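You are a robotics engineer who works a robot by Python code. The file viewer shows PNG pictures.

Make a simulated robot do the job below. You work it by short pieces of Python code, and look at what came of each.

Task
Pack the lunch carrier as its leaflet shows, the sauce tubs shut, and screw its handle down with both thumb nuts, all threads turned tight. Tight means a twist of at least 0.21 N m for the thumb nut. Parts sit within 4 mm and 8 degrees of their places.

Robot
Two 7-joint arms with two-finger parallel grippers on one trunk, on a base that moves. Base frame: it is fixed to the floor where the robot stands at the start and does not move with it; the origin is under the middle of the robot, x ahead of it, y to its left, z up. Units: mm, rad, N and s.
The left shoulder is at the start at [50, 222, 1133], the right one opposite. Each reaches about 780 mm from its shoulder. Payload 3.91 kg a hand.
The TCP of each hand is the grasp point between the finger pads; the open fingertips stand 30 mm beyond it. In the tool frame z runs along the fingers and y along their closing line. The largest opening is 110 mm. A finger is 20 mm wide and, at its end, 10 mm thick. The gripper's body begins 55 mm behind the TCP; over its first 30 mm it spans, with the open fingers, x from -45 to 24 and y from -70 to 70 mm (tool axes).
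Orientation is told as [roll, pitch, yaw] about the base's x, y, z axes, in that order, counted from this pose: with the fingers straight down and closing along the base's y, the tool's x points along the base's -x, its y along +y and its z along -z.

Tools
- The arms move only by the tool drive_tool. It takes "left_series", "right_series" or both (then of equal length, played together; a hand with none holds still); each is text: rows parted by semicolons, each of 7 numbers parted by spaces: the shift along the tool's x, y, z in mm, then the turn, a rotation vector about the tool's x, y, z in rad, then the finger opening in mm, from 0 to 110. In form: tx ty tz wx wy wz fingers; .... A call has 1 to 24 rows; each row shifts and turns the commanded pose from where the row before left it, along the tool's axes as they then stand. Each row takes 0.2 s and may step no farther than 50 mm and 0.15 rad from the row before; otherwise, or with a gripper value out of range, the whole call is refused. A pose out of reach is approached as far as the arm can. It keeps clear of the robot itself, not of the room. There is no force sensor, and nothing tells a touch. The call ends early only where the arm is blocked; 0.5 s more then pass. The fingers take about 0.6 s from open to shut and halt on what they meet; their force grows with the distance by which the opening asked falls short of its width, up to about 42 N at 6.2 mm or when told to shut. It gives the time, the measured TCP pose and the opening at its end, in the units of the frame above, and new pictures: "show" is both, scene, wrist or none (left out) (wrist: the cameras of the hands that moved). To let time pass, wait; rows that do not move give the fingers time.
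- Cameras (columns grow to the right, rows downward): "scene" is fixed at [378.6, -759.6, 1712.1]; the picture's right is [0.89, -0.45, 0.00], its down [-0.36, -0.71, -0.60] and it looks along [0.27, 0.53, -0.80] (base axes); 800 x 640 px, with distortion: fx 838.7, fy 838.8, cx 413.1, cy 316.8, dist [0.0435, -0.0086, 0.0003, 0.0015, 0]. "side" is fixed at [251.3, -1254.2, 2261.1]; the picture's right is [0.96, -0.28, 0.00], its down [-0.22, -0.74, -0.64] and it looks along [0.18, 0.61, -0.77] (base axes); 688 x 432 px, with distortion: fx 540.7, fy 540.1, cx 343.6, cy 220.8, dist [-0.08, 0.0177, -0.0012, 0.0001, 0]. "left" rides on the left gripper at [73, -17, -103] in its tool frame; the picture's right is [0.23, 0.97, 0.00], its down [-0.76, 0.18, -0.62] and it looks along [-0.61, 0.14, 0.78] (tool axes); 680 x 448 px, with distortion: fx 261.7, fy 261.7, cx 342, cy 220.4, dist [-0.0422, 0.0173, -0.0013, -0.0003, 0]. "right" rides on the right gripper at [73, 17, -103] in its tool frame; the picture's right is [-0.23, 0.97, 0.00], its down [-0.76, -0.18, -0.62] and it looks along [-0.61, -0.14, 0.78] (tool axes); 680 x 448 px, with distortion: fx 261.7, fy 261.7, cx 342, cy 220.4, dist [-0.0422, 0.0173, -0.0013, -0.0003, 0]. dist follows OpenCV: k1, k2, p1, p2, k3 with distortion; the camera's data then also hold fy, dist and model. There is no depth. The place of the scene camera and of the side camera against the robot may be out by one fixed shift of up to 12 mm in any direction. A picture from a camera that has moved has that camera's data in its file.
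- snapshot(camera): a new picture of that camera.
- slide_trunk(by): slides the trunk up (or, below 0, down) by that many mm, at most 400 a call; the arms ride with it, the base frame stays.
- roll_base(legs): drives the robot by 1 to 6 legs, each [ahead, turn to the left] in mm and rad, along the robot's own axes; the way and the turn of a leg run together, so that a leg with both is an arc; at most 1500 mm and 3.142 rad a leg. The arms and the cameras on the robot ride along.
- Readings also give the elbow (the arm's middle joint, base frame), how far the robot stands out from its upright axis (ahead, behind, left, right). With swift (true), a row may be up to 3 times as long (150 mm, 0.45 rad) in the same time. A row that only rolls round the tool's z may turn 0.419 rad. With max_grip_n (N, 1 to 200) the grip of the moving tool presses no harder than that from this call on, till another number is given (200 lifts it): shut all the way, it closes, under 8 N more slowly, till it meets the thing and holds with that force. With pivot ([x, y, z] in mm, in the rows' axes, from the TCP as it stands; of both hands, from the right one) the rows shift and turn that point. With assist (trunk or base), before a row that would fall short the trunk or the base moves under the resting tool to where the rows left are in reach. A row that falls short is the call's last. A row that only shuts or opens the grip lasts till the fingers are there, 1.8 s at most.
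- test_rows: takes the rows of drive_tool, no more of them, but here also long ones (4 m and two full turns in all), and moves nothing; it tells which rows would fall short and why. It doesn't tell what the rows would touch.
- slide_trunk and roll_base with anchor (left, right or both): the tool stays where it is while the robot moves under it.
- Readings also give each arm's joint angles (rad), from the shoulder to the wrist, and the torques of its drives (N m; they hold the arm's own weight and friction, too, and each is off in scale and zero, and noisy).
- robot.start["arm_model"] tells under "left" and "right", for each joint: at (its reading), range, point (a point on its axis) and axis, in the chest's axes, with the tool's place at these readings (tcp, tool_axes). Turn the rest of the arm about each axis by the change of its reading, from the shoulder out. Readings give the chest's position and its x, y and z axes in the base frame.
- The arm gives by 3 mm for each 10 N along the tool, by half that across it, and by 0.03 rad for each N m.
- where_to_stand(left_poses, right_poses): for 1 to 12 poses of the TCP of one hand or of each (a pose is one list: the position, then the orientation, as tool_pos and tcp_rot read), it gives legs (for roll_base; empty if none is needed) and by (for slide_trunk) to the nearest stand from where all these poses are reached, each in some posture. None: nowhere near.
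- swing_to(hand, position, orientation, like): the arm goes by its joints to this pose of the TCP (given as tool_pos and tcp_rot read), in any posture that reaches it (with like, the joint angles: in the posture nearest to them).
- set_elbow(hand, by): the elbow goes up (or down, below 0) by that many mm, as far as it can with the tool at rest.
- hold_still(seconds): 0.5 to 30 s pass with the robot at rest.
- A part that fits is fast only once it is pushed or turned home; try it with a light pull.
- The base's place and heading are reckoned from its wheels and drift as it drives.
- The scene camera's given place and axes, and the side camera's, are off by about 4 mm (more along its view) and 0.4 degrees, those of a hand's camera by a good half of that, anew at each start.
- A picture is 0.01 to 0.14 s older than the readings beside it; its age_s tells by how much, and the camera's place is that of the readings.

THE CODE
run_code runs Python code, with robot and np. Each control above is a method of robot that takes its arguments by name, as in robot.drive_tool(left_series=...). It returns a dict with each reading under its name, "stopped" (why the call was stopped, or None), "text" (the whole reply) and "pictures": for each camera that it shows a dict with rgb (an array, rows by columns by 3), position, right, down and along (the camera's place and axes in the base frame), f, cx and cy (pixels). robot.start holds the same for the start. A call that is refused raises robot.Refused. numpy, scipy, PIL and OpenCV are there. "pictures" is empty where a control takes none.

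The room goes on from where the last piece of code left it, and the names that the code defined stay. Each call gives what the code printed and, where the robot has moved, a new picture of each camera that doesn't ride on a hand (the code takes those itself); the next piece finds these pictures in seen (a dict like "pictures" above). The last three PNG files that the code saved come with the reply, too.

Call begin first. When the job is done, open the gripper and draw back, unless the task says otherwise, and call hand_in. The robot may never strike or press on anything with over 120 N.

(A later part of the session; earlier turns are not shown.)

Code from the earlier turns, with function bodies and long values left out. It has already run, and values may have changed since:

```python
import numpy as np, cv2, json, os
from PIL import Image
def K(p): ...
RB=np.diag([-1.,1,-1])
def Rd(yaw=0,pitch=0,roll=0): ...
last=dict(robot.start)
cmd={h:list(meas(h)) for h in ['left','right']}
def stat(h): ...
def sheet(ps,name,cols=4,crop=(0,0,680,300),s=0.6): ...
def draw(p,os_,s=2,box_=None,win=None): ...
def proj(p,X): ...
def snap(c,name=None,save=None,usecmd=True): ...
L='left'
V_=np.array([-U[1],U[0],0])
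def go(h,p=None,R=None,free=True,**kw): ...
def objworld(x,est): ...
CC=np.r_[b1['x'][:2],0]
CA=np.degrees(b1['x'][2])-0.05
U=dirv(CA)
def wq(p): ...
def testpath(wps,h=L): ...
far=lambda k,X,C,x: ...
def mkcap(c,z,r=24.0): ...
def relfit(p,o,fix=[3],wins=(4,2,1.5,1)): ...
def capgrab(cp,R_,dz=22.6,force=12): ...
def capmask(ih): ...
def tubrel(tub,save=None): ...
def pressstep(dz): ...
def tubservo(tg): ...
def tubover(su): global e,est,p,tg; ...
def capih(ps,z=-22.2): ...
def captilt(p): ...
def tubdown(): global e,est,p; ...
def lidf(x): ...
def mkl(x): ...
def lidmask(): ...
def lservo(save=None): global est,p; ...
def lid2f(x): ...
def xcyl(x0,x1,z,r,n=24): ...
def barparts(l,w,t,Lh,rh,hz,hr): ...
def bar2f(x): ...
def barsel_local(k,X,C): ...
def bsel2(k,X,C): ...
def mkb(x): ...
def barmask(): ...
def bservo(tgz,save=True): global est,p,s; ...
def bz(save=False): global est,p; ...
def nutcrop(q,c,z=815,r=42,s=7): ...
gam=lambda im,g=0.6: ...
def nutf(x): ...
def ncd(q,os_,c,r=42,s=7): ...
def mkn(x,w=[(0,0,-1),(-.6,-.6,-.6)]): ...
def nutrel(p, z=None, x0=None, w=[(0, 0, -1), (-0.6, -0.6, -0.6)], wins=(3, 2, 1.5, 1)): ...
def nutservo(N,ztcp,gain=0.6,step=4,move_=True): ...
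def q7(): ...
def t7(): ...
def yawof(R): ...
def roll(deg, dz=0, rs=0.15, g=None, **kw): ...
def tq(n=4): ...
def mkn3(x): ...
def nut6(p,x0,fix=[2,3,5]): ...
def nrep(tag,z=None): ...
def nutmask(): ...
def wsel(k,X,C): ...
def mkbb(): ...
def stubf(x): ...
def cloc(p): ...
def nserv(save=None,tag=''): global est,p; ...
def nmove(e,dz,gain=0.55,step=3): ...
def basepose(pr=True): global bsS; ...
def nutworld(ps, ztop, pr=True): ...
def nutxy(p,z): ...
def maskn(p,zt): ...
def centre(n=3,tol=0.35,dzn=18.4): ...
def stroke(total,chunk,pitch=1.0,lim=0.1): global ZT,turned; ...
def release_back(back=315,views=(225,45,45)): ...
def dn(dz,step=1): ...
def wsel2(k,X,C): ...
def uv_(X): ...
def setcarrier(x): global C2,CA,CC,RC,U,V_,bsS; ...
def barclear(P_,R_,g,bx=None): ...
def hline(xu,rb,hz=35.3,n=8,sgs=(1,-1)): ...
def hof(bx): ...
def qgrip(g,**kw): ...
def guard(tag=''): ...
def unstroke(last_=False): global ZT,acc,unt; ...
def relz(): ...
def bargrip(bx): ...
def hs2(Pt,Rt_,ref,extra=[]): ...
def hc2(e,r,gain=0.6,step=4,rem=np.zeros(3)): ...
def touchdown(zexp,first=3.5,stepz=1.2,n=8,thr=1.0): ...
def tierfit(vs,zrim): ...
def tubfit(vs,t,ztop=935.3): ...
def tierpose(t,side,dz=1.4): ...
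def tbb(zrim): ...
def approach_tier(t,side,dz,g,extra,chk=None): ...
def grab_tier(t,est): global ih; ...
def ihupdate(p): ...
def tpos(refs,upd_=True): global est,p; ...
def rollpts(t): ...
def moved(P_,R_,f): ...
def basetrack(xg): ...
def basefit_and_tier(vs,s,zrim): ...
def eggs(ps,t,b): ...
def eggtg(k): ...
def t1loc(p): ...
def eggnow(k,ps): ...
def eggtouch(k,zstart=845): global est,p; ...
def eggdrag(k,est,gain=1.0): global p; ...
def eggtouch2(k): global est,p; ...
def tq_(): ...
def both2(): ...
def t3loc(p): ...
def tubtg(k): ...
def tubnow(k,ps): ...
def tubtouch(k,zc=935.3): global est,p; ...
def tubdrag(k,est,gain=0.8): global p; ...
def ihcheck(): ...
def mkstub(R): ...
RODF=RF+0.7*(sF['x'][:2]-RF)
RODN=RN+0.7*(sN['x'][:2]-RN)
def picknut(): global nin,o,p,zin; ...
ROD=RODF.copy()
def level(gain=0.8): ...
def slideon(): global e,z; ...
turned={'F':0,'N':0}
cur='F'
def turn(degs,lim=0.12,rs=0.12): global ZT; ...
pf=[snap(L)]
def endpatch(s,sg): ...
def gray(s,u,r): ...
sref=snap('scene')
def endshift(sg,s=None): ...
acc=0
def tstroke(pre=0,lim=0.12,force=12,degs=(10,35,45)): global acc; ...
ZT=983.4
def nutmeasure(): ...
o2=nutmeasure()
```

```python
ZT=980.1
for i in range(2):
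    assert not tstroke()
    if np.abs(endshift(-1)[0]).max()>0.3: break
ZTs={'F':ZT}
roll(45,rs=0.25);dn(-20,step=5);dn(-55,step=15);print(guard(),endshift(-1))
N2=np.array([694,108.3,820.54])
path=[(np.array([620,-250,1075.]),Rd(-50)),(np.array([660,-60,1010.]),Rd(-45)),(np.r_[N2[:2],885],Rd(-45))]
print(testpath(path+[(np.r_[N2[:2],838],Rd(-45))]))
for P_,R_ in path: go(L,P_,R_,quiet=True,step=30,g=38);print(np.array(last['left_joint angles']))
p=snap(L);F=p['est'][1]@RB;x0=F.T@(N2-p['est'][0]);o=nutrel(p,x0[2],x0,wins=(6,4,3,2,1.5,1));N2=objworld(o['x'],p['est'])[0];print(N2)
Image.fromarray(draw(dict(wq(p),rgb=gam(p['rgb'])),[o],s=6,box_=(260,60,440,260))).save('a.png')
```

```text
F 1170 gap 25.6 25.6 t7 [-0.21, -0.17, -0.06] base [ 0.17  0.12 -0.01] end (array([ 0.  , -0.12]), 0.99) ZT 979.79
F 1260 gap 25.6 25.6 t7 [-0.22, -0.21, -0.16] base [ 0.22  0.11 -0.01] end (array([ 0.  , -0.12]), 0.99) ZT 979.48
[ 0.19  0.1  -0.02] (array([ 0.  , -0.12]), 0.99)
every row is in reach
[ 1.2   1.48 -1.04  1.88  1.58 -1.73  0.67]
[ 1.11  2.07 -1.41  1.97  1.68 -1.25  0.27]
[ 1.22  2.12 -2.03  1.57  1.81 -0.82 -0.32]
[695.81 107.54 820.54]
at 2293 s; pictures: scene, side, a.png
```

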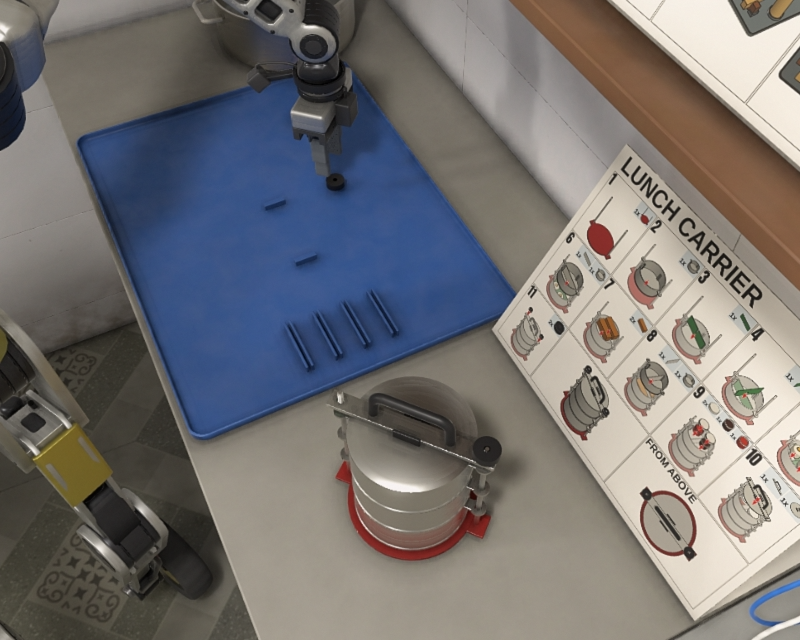

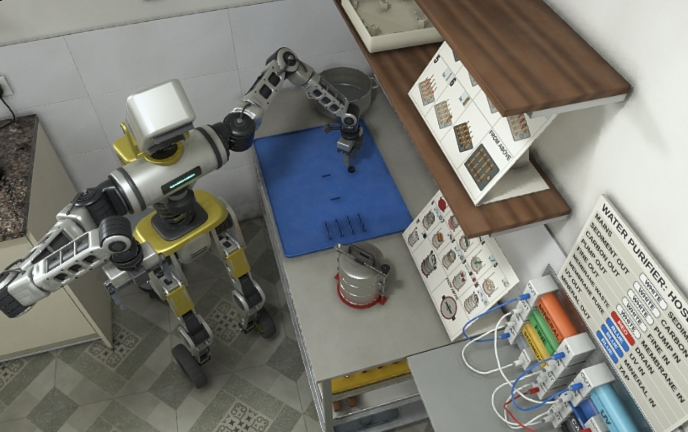

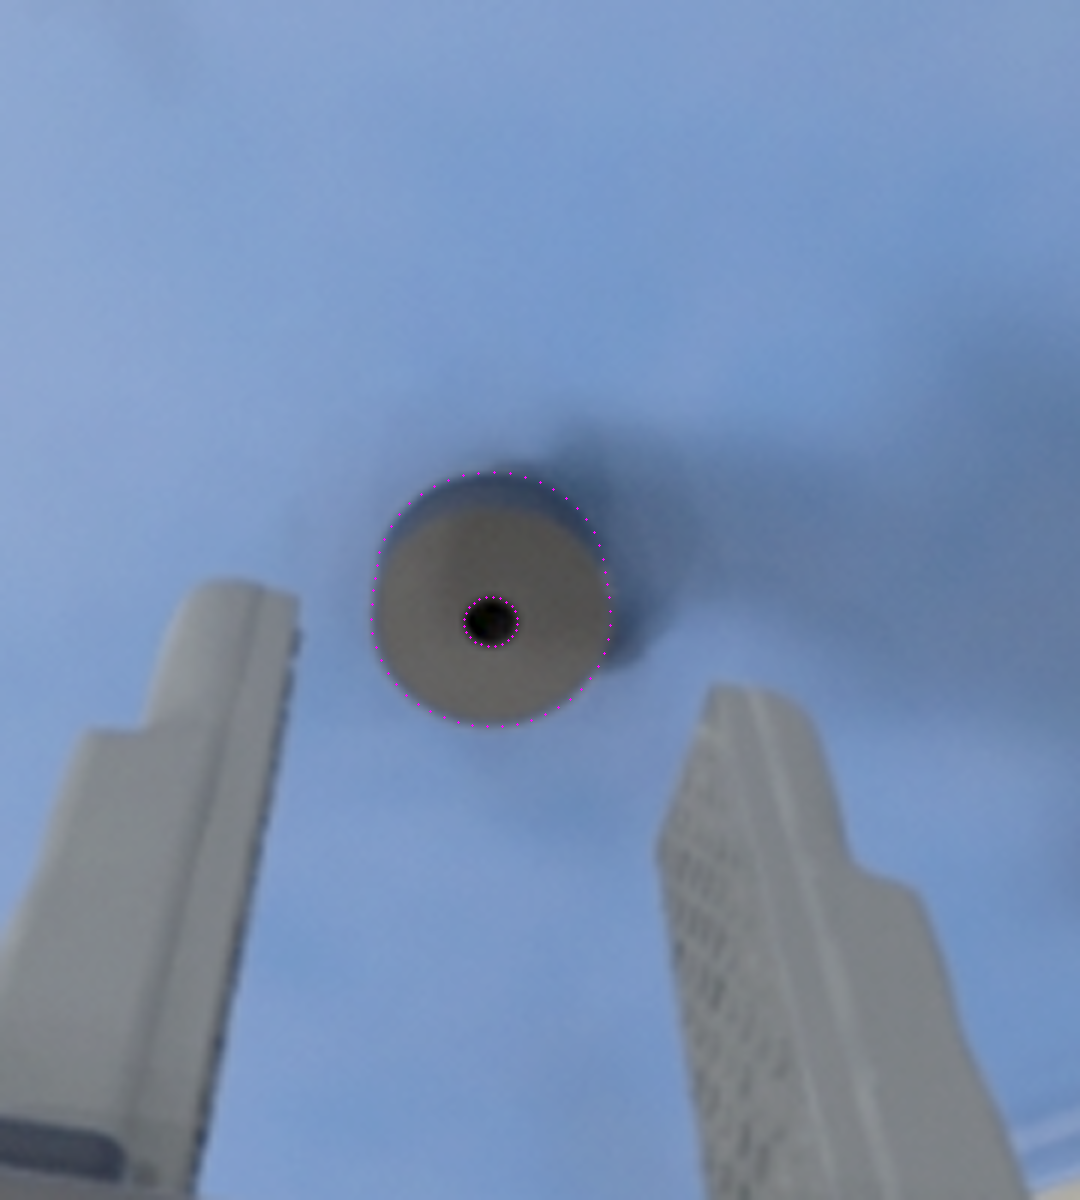

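```python
picknut()
Image.fromarray(draw(dict(wq(p),rgb=gam(p['rgb'])),[o],s=8,box_=(270,120,430,260))).save('a.png')
of=nutrel(p,None,o['x']);print(of['x'][:3])
```

```text
z 883.64 nut in hand [  5.68   1.9  -63.11] free z [  5.51   1.87 -62.76] tilt [0.14 0.02]
z 851.97 nut in hand [ -0.79  -0.9  -31.43] free z [ -0.55  -0.85 -31.87] tilt [0.17 0.12]
z 843.64 nut in hand [ -0.47   0.33 -23.1 ] free z [ -0.19   0.38 -23.56] tilt [0.18 0.07]
gap 32.4 
servo xy [  0.39   0.27 -18.15] | tiltfit [0.38 0.29] -0.1 deg gap 32.4
servo xy [  0.29   0.32 -18.15] | tiltfit [0.28 0.33] -0.1 deg gap 32.4
servo xy [  0.34  -0.44 -18.02] | tiltfit [ 0.35 -0.43] 0.1 deg gap 32.4
servo xy [  0.49  -0.63 -18.02] | tiltfit [ 0.48 -0.61] -0.0 deg gap 32.4
servo xy [ -0.05   0.02 -17.38] | tiltfit [-0.01  0.02] 0.5 deg gap 32.4
gap 25.7 
5N xy [ -0.31   0.07 -17.31] | tiltfit [-0.26  0.08] 0.6 deg gap 25.7
gap 25.5 
20N xy [ -0.32   0.07 -17.32] | tiltfit [-0.25  0.07] 0.8 deg gap 25.5
air xy [ -0.11   0.11 -17.32] | tiltfit [-0.13  0.12] 0.7 deg gap 25.5
[  0.65   0.31 -18.71]
at 2304 s; pictures: scene, side, a.png
```

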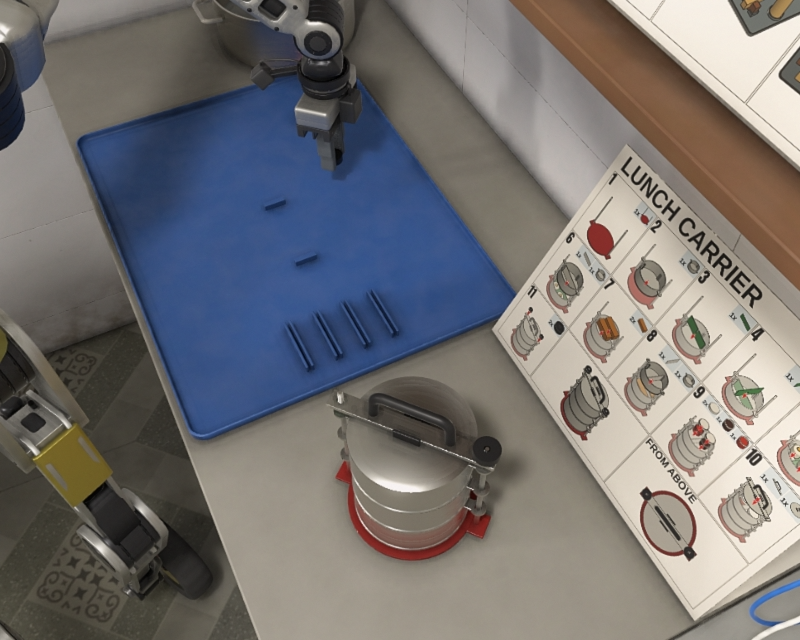

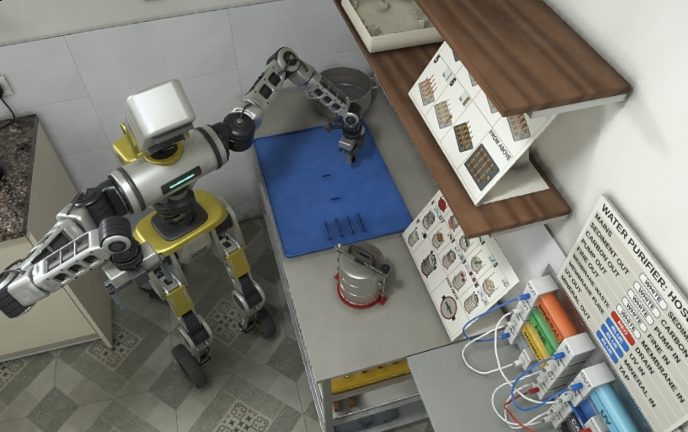

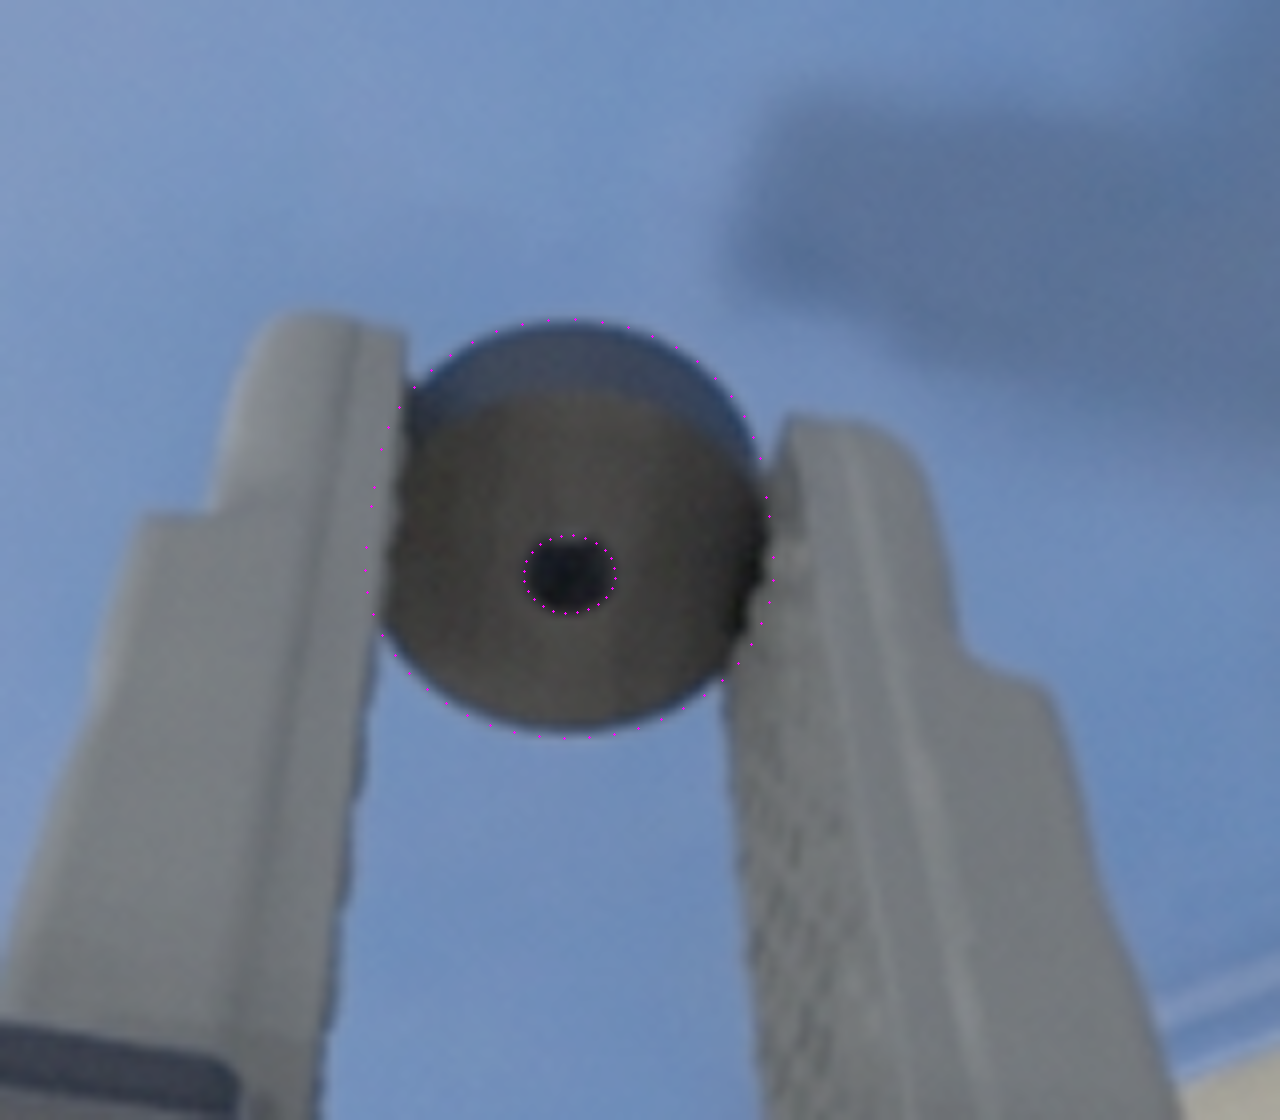

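```python
o=nutrel(p,-17.9,o['x']);nin=o['x'].copy();print(nin)
ROD=RODN.copy();cur='N'
path=[(np.array([660,-60,1010.]),Rd(-45)),(np.array([590,-230,1075.]),Rd(-30)),(np.r_[ROD,1075],Rd(CA+45)),(np.r_[ROD,1046],Rd(CA+45))]
print(testpath(path+[(np.r_[ROD,997],Rd(CA+45)),(np.r_[ROD,997],Rd(CA-45))]))
for P_,R_ in path: go(L,P_,R_,quiet=True,free=False,step=30 if P_[2]!=1046 else 12);print(np.array(last['left_joint angles']))
stat(L)
e,z=nserv();level();e,z=nserv();nmove(e,z-995,0.8,8)
e,z=nserv();nmove(e,z-986,0.6,4)
e,z=nserv();nmove(e,z-982.5,0.5,2)
e,z=nserv('a.png');print(tq(4))
s=snap('scene');u=proj(s,np.r_[ROD,985])[0].astype(int)
Image.fromarray(cv2.resize(s['rgb'][u[1]-45:u[1]+45,u[0]-45:u[0]+45],None,fx=10,fy=10,interpolation=cv2.INTER_CUBIC)).save('b.png')
```

```text
[  0.2    0.19 -17.9    0.     0.     0.  ]
every row is in reach
[ 1.1   2.08 -1.41  1.98  1.68 -1.26  0.28]
[ 1.13  1.56 -0.99  2.03  1.63 -1.7   1.11]
[ 1.22  1.11 -1.01  1.96  1.51 -1.85  1.85]
[ 1.15  1.12 -1.04  1.97  1.46 -1.77  1.84]
left t=2310 pos [ 513.9 -331.6 1045. ] rpy [-0.17 -0.06 -5.16] gap 25.5 err [-1.57  0.87 -1.  ] rerr [-0.18 -0.04  0.74] q [ 1.15  1.12 -1.04  1.97  1.46 -1.77  1.84] 
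 nut bottom z 1011.50 err [-1.96  1.55] vis-cmd [-2.25  1.46 -1.6 ] enc-cmd z -0.65 tilt [ 0.12 -0.16] inhand [0.13 0.12] t7 -0.13
 nut bottom z 1011.30 err [-1.03  1.23] vis-cmd [-1.38  1.17 -1.8 ] enc-cmd z -0.85 tilt [ 0.16 -0.1 ] inhand [0.08 0.14] t7 -0.19
 nut bottom z 995.01 err [-0.33  0.36] vis-cmd [-1.5   1.27 -1.78] enc-cmd z -0.86 tilt [ 0.14 -0.07] inhand [0.18 0.26] t7 -0.16
 nut bottom z 986.37 err [0.03 0.14] vis-cmd [-1.33  1.3  -1.41] enc-cmd z -0.80 tilt [ 0.13 -0.14] inhand [0.15 0.15] t7 -0.18
 nut bottom z 982.35 err [-0.12  0.34] vis-cmd [-1.46  1.57 -1.56] enc-cmd z -0.86 tilt [ 0.13 -0.13] inhand [0.09 0.12] t7 -0.16
[ 9.21  3.14  6.86 -0.21 -0.16 -0.05 -0.15]
at 2315 s; pictures: scene, side, a.png, b.png
```

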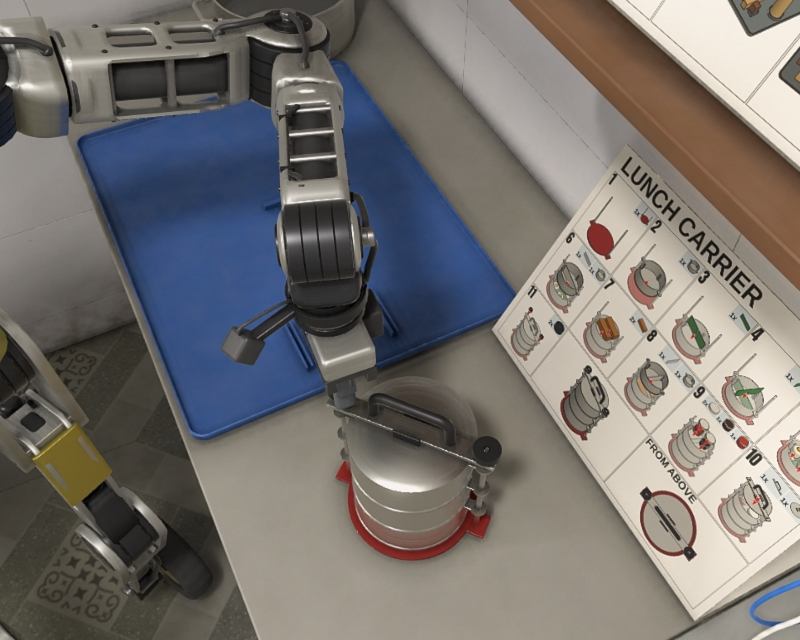

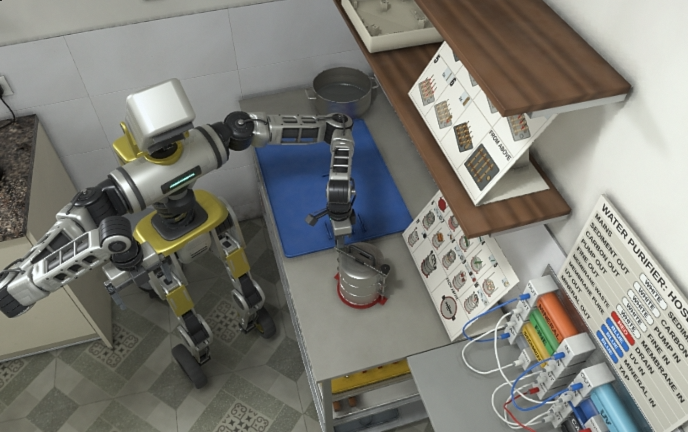

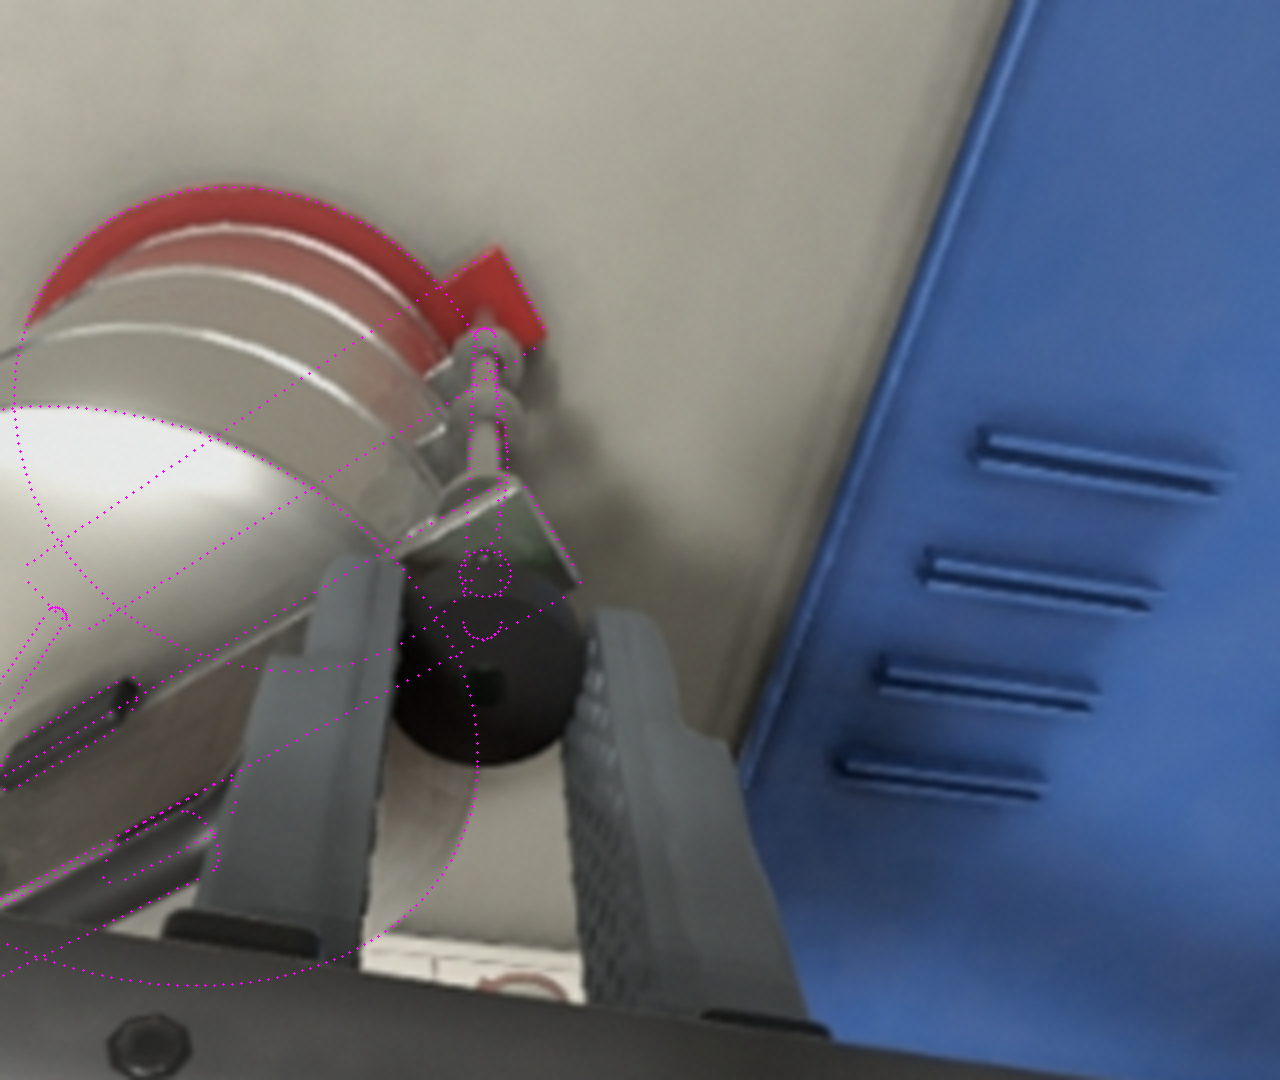

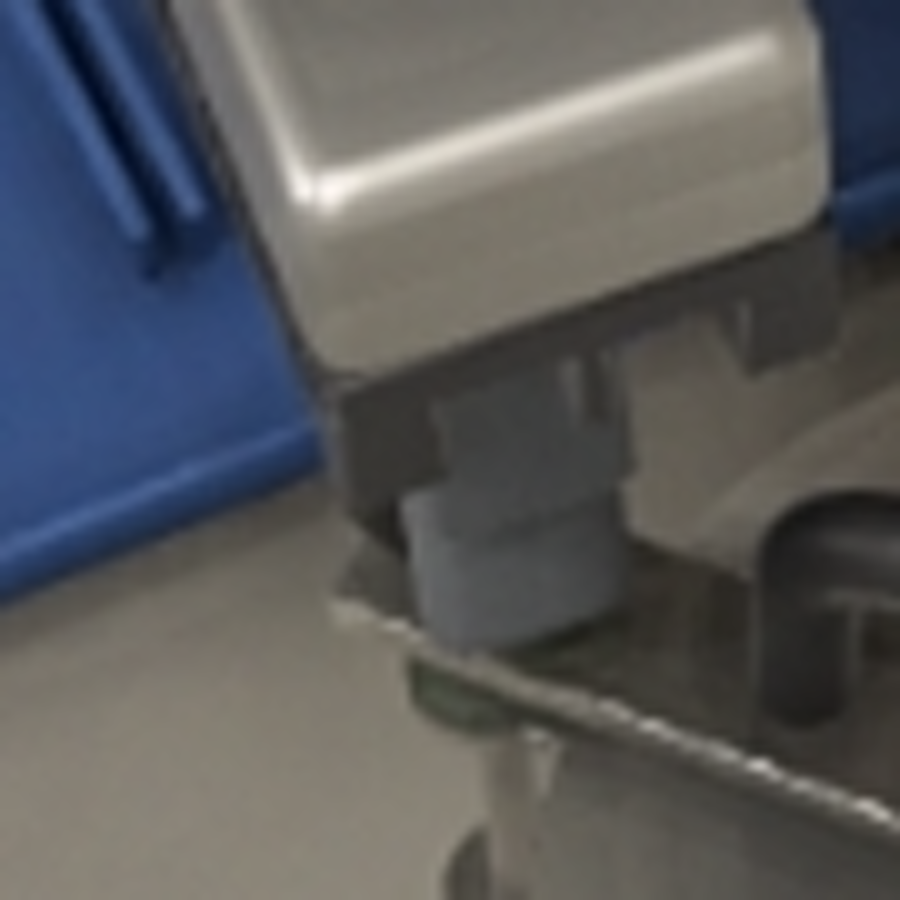

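```python
slideon()
```

```text
0 nut bottom z 981.58 err [0.03 0.34] vis-cmd [-1.37  1.66 -1.34] enc-cmd z -0.81 tilt [ 0.16 -0.11] inhand [0.06 0.22] t7 -0.18
 1 nut bottom z 980.44 err [-0.49 -0.54] vis-cmd [-1.87  0.9  -1.47] enc-cmd z -0.88 tilt [ 0.15 -0.14] inhand [0.11 0.26] t7 -0.09
 2 nut bottom z 979.26 err [-0.09  0.13] vis-cmd [-1.63  1.41 -1.65] enc-cmd z -0.67 tilt [ 0.18 -0.15] inhand [0.1  0.28] t7 -0.22
 3 nut bottom z 978.31 err [-0.05  0.3 ] vis-cmd [-1.58  1.57 -1.6 ] enc-cmd z -0.86 tilt [ 0.16 -0.14] inhand [0.12 0.2 ] t7 -0.16
 4 nut bottom z 977.24 err [-0.02  0.29] vis-cmd [-1.59  1.58 -1.67] enc-cmd z -1.16 tilt [ 0.22 -0.17] inhand [0.08 0.22] t7 -0.18
 5 nut bottom z 976.15 err [0.02 0.19] vis-cmd [-1.53  1.46 -1.76] enc-cmd z -1.20 tilt [ 0.19 -0.14] inhand [0.1  0.17] t7 -0.2
 6 nut bottom z 975.86 err [0.09 0.14] vis-cmd [-1.44  1.41 -1.05] enc-cmd z -0.61 tilt [ 0.16 -0.13] inhand [0.1  0.19] t7 -0.14
 7 nut bottom z 974.79 err [0.02 0.16] vis-cmd [-1.54  1.45 -1.12] enc-cmd z -0.25 tilt [ 0.22 -0.16] inhand [0.11 0.22] t7 -0.17
 8 nut bottom z 973.32 err [0.21 0.01] vis-cmd [-1.31  1.27 -1.59] enc-cmd z -1.52 tilt [ 0.15 -0.13] inhand [0.13 0.23] t7 -0.19
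 9 nut bottom z 972.27 err [ 0.16 -0.05] vis-cmd [-1.38  1.2  -1.64] enc-cmd z -1.69 tilt [ 0.17 -0.1 ] inhand [0.1 0.2] t7 -0.16
10 nut bottom z 971.03 err [0.21 0.02] vis-cmd [-1.3   1.31 -1.88] enc-cmd z -1.53 tilt [ 0.13 -0.16] inhand [0.08 0.18] t7 -0.2
11 nut bottom z 970.05 err [0.13 0.03] vis-cmd [-1.4   1.3  -1.86] enc-cmd z -1.29 tilt [ 0.17 -0.13] inhand [0.05 0.12] t7 -0.19
12 nut bottom z 969.68 err [0.13 0.02] vis-cmd [-1.41  1.29 -1.23] enc-cmd z -0.68 tilt [ 0.17 -0.13] inhand [0.06 0.08] t7 -0.15
13 nut bottom z 969.38 err [ 0.08 -0.11] vis-cmd [-1.45  1.11 -0.53] enc-cmd z -0.35 tilt [ 0.16 -0.05] inhand [-0.06  0.26] t7 -0.17
14 nut bottom z 968.83 err [-0.12  0.02] vis-cmd [-1.65  1.25 -0.08] enc-cmd z 0.29 tilt [ 0.14 -0.06] inhand [-0.02  0.27] t7 -0.1
971.03 lag -0.31 [ 8.72  3.03  6.57 -0.05 -0.28  0.06 -0.2 ]
970.05 lag -0.30 [ 8.61  3.36  6.79 -0.02 -0.19  0.04 -0.19]
969.68 lag 0.33 [ 8.94  3.55  6.86  0.26 -0.15 -0.04 -0.15]
969.38 lag 1.03 [ 8.8   3.24  6.77 -0.38 -0.28  0.07 -0.17]
968.83 lag 1.49 [ 6.91  3.62  5.9   0.33 -0.29  0.23 -0.1 ]
[ 0.15  0.28 -0.09]
at 2322 s; pictures: scene, side
```

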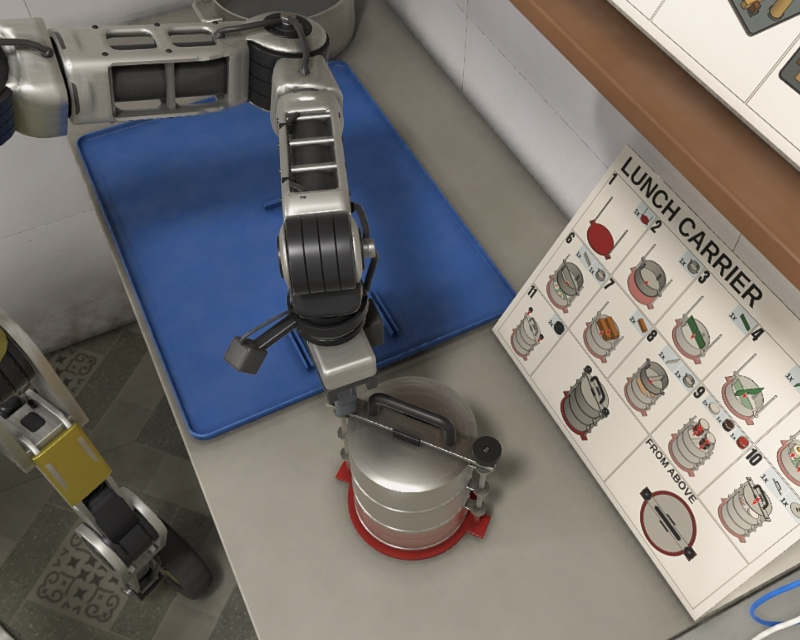

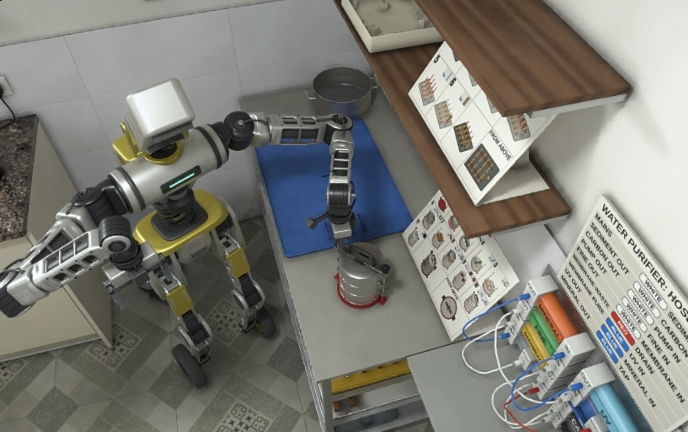

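```python
ZT=983.9;acc=0
print(turn((10,35,45)),guard(),last['left_finger_gap'],np.array(last['left_joint torques']))
e,z=nserv(tag='after 90')
dn(-0.9);qgrip(34,max_grip_n=200)
pf=[snap(L)];roll(-45,rs=0.25);pf.append(snap(L));roll(-45,rs=0.25);pf.append(snap(L));print(guard())
o2=nutworld(pf,ZT,pr=False);print(o2['x'][:3]-np.r_[ROD,0],'expected',ZT,yawof(cmd[L][1])-CA)
sref=snap('scene')
centre(n=2)
for i in range(3): assert not tstroke(pre=0.7)
o2=nutmeasure()
```

```text
([-0.25, -0.23, -0.15], False) [ 0.1   0.24 -0.07] 25.5 [ 8.76  3.3   5.94 -0.3  -0.08  0.02 -0.15]
after 90 nut bottom z 967.62 err [0.93 0.59] vis-cmd [-0.51  2.31 -1.29] enc-cmd z 0.32 tilt [ 0.07 -0.23] inhand [0.08 0.14] t7 -0.15
[ 0.16  0.25 -0.09]
[  0.1    0.13 983.13] expected 983.5875 45.000113078199746
   nut in hand [0.17 0.76] -17.65
   nut in hand [0.16 0.73] -17.61
   nut in hand [-0.12 -0.14] -18.29
N 180 gap 25.6 25.6 t7 [-0.21, -0.17, -0.13] base [ 0.12  0.31 -0.16] end (array([-0.12,  0.  ]), 1.0) ZT 983.27
N 270 gap 25.6 25.6 t7 [-0.23, -0.2, -0.2] base [ 0.09  0.35 -0.2 ] end (array([-0.12,  0.  ]), 1.0) ZT 982.96
N 360 gap 25.6 25.2 t7 [-0.21, -0.18, -0.23] base [ 0.11  0.39 -0.24] end (array([-0.12,  0.12]), 0.99) ZT 982.65
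nut top 980.91 expected 982.65 [ 0.61 -0.27] [ 0.1   0.4  -0.25]
at 2358 s; pictures: scene, side, a.png
```

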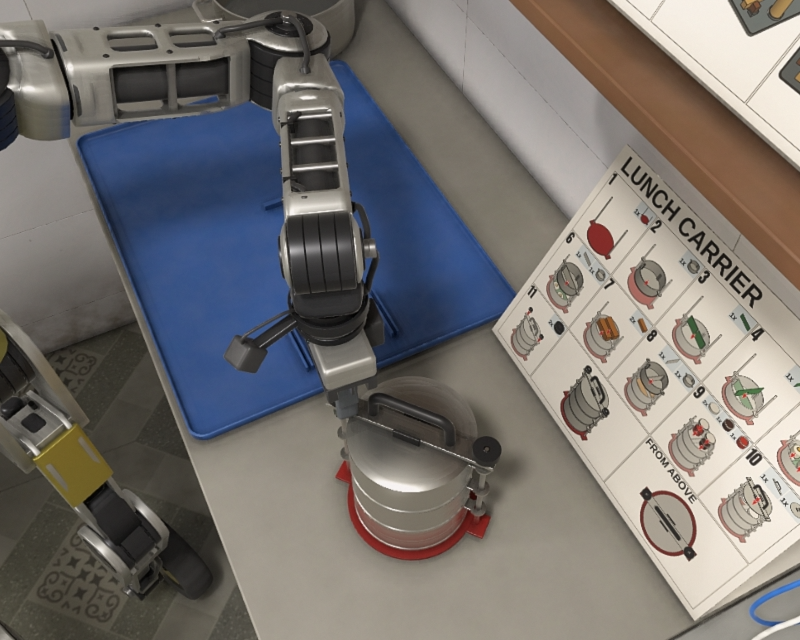

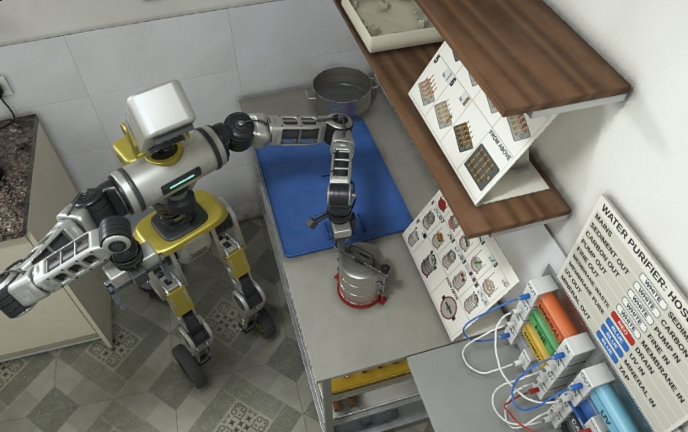

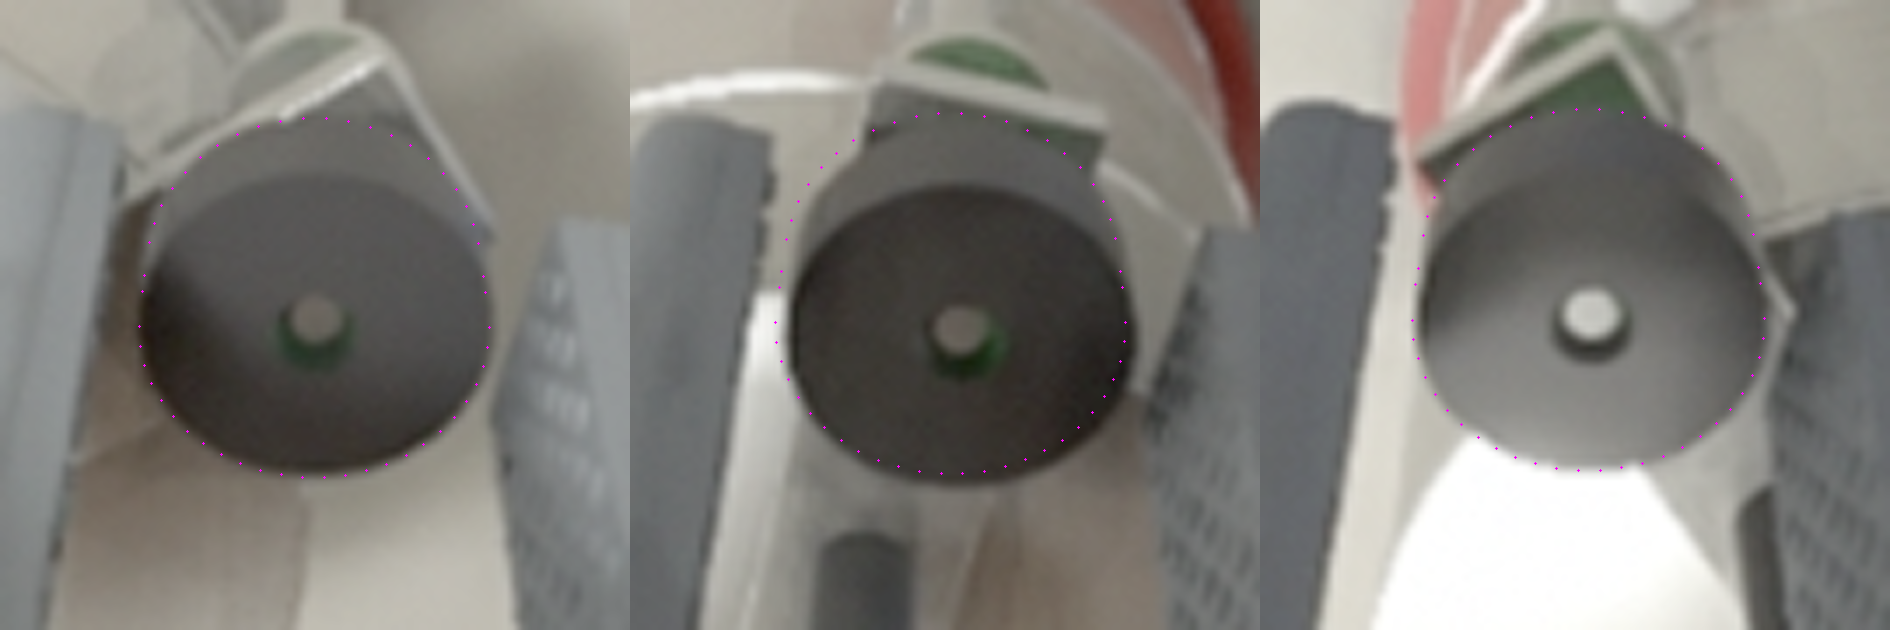

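```python
ZT=982.5
centre(n=1)
for i in range(5): assert not tstroke()
centre(n=1)
for i in range(5):
    assert not tstroke()
    assert np.abs(endshift(1)[0]).max()<0.7
o2=nutmeasure()
```

```text
nut in hand [-0.03 -0.09] -19.47
   nut in hand [-0.13 -0.21] -18.51
N 450 gap 25.5 25.5 t7 [-0.24, -0.2, -0.23] base [ 0.07  0.43 -0.27] end (array([0.  , 0.12]), 0.99) ZT 982.19
N 540 gap 25.6 25.7 t7 [-0.2, -0.2, -0.18] base [ 0.06  0.45 -0.27] end (array([0.  , 0.12]), 0.99) ZT 981.88
N 630 gap 25.7 25.7 t7 [-0.2, -0.21, -0.18] base [ 0.14  0.5  -0.31] end (array([-0.25,  0.12]), 0.99) ZT 981.56
N 720 gap 25.7 25.4 t7 [-0.2, -0.19, -0.16] base [ 0.16  0.5  -0.43] end (array([-0.25,  0.12]), 0.99) ZT 981.25
N 810 gap 25.5 25.5 t7 [-0.24, -0.21, -0.21] base [ 0.14  0.46 -0.41] end (array([-0.25,  0.12]), 0.99) ZT 980.94
   nut in hand [ 0.12 -0.07] -17.95
N 900 gap 25.3 25.7 t7 [-0.22, -0.05, -0.23] base [ 0.41  0.72 -0.63] end (array([-0.38,  0.  ]), 0.99) ZT 980.62
N 990 gap 25.5 25.5 t7 [-0.19, -0.19, -0.19] base [ 0.09  0.6  -0.38] end (array([-0.38,  0.  ]), 0.99) ZT 980.31
N 1080 gap 25.5 25.7 t7 [-0.07, -0.17, -0.25] base [ 0.12  0.61 -0.37] end (array([-0.25,  0.12]), 0.99) ZT 980.00
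N 1170 gap 25.6 25.6 t7 [-0.22, -0.2, -0.06] base [ 0.13  0.6  -0.39] end (array([-0.25,  0.12]), 0.99) ZT 979.69
N 1260 gap 25.6 25.5 t7 [-0.21, -0.16, -0.22] base [ 0.11  0.59 -0.34] end (array([-0.25,  0.12]), 0.99) ZT 979.38
nut top 978.93 expected 979.38 [0.76 0.69] [ 0.11  0.56 -0.35]
at 2441 s; pictures: scene, side, a.png
```

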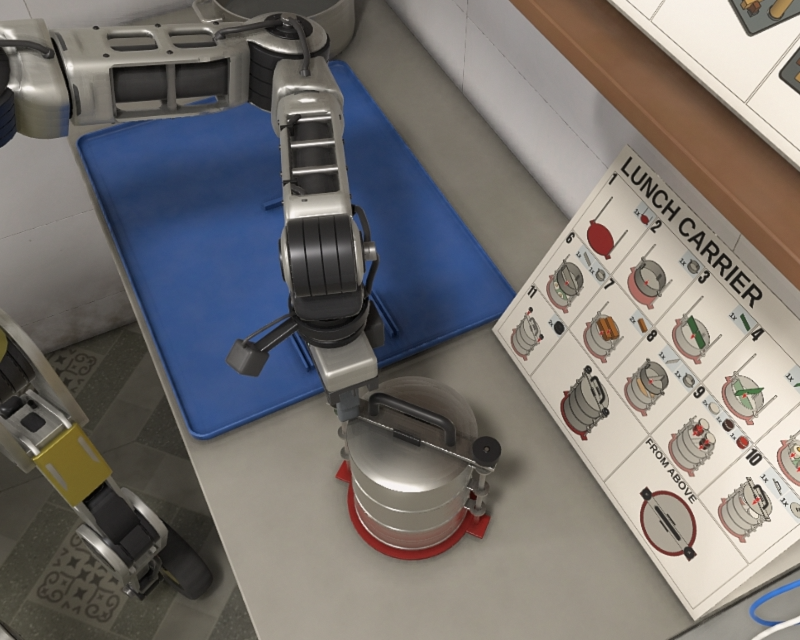

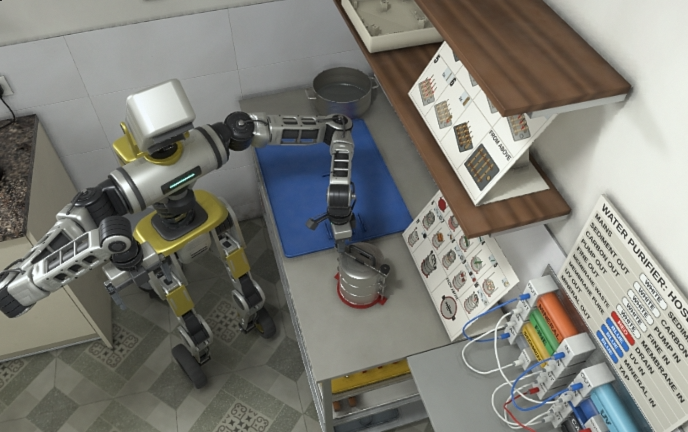

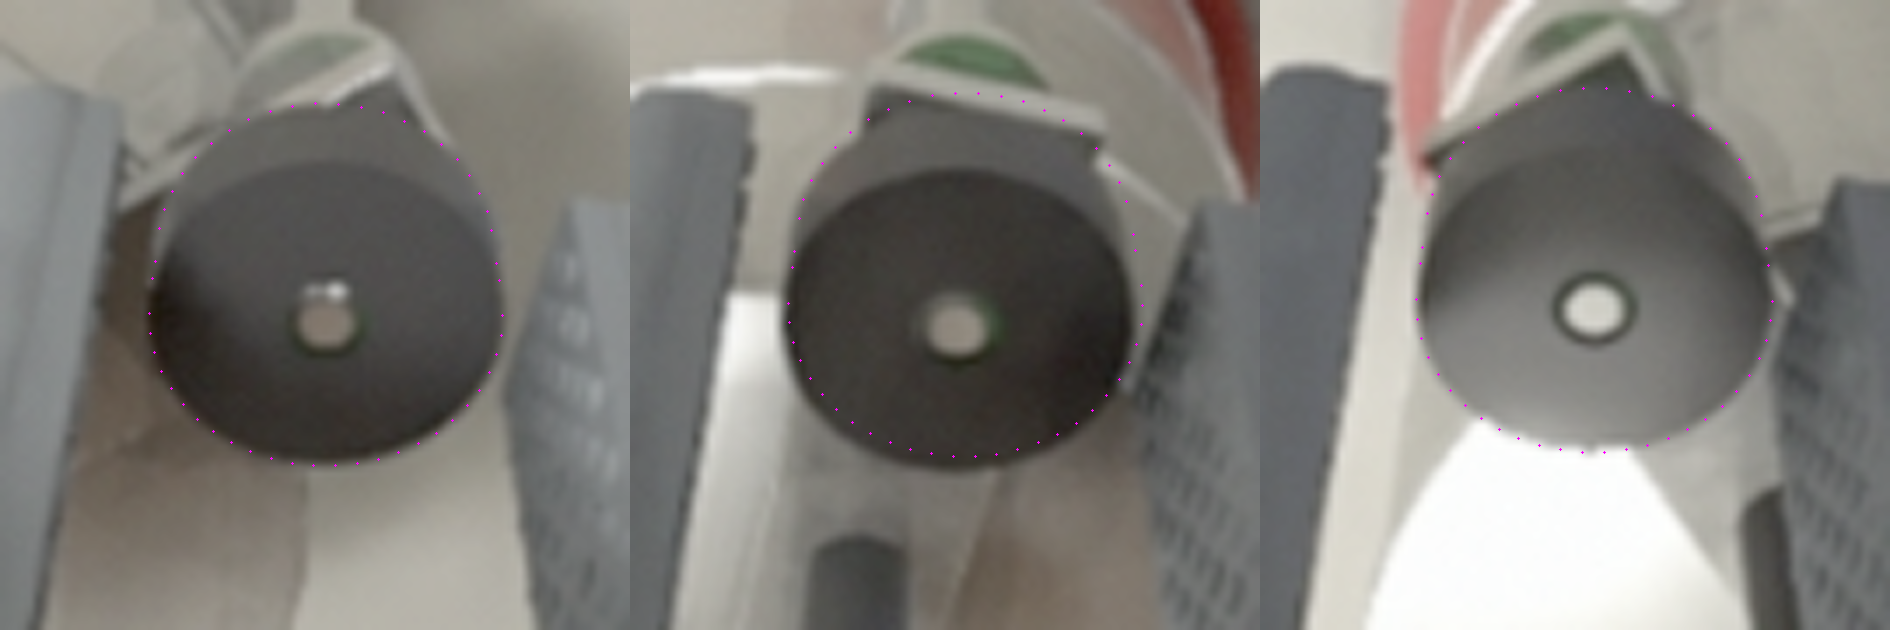

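```python
centre(n=1)
for i in range(2):
    hit=tstroke(degs=(15,)*6,lim=0.12)
    if hit: break
print(yawof(cmd[L][1])-CA)
```

```text
nut in hand [0.15 0.21] -17.88
N 1350 gap 25.5 25.4 t7 [-0.23, -0.22, -0.25, -0.23, -0.25, -0.1] base [ 0.12  0.57 -0.37] end (array([-0.12,  0.12]), 0.99) ZT 979.06
N 1440 gap 25.6 25.6 t7 [-0.19, -0.12, -0.25, -0.26, -0.2, -0.28] base [ 0.36  0.88 -0.81] end (array([-0.38,  0.12]), 0.99) ZT 978.75
45.00011307819956
at 2462 s; pictures: scene, side
```

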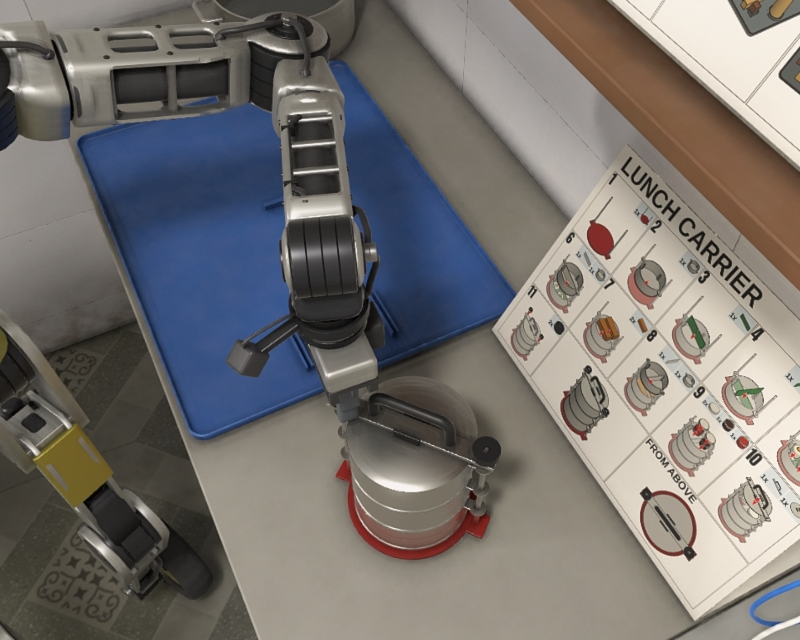

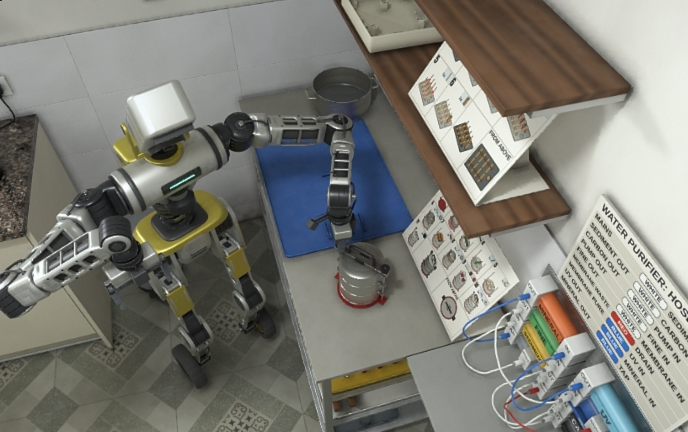

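```python
RODS={'F':RODF,'N':RODN}
def gotonut(w):
    global cur,ROD,ZT,acc,sref
    ZTs[cur]=ZT
    dy=yawof(cmd[L][1])-CA
    if abs(dy)>1: roll(dy,rs=0.25)
    dn(-20,step=5);dn(-45,step=15);d=guard('lift');print('base',d)
    cur=w;ZT=ZTs[w];acc=0;sg=1 if w=='F' else -1
    RODS[w]=(RODF if w=='F' else RODN)+d[:2]+sg*79*np.radians(d[2])*V_[:2];ROD=RODS[w]
    go(L,np.r_[ROD,1062],Rd(CA),quiet=True,free=False,step=25,g=38,max_grip_n=200)
    go(L,np.r_[ROD,ZT+45],Rd(CA),quiet=True,free=False,step=10)
    for zt in (30,18.6):
        p=snap(L);est=cloc(maskn(dict(p),ZT));zr=ZT-est[0][2];xy=nutxy(p,zr);print('   nut in hand',xy,'%.2f'%zr)
        assert np.abs(xy).max()<4
        go(L,cmd[L][0]+0.7*(est[1]@RB)@np.r_[xy,0]*[1,1,0]+[0,0,zr+zt],free=False,quiet=True,step=4)
    guard('down');qgrip(34);roll(-45,rs=0.25);centre(n=2);guard('ready');sref=snap('scene')
gotonut('F')
for i in range(2):
    hit=tstroke(degs=(15,)*6,lim=0.12)
    if hit: break
print(yawof(cmd[L][1])-CA)
```

```text
base [ 0.37  0.87 -0.73]
   nut in hand [ 0.96 -3.  ] -44.28
   nut in hand [ 0.4 -0.5] -30.30
   nut in hand [-0.28  0.14] -18.26
F 1350 gap 25.6 25.9 t7 [-0.22, -0.24, -0.19, -0.28, -0.25, -0.26] base [ 0.45  0.94 -0.67] end (array([0.12, 0.  ]), 1.0) ZT 979.16
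F 1440 gap 25.5 25.5 t7 [-0.24, -0.24, -0.27, -0.33, np.float64(-0.213), -0.3, np.float64(-0.213), -0.31, np.float64(-0.23)] base [ 0.65  1.08 -0.55] end (array([ 0.12, -0.12]), 1.0) ZT 978.85
44.999999999999986
at 2495 s; pictures: scene, side
```

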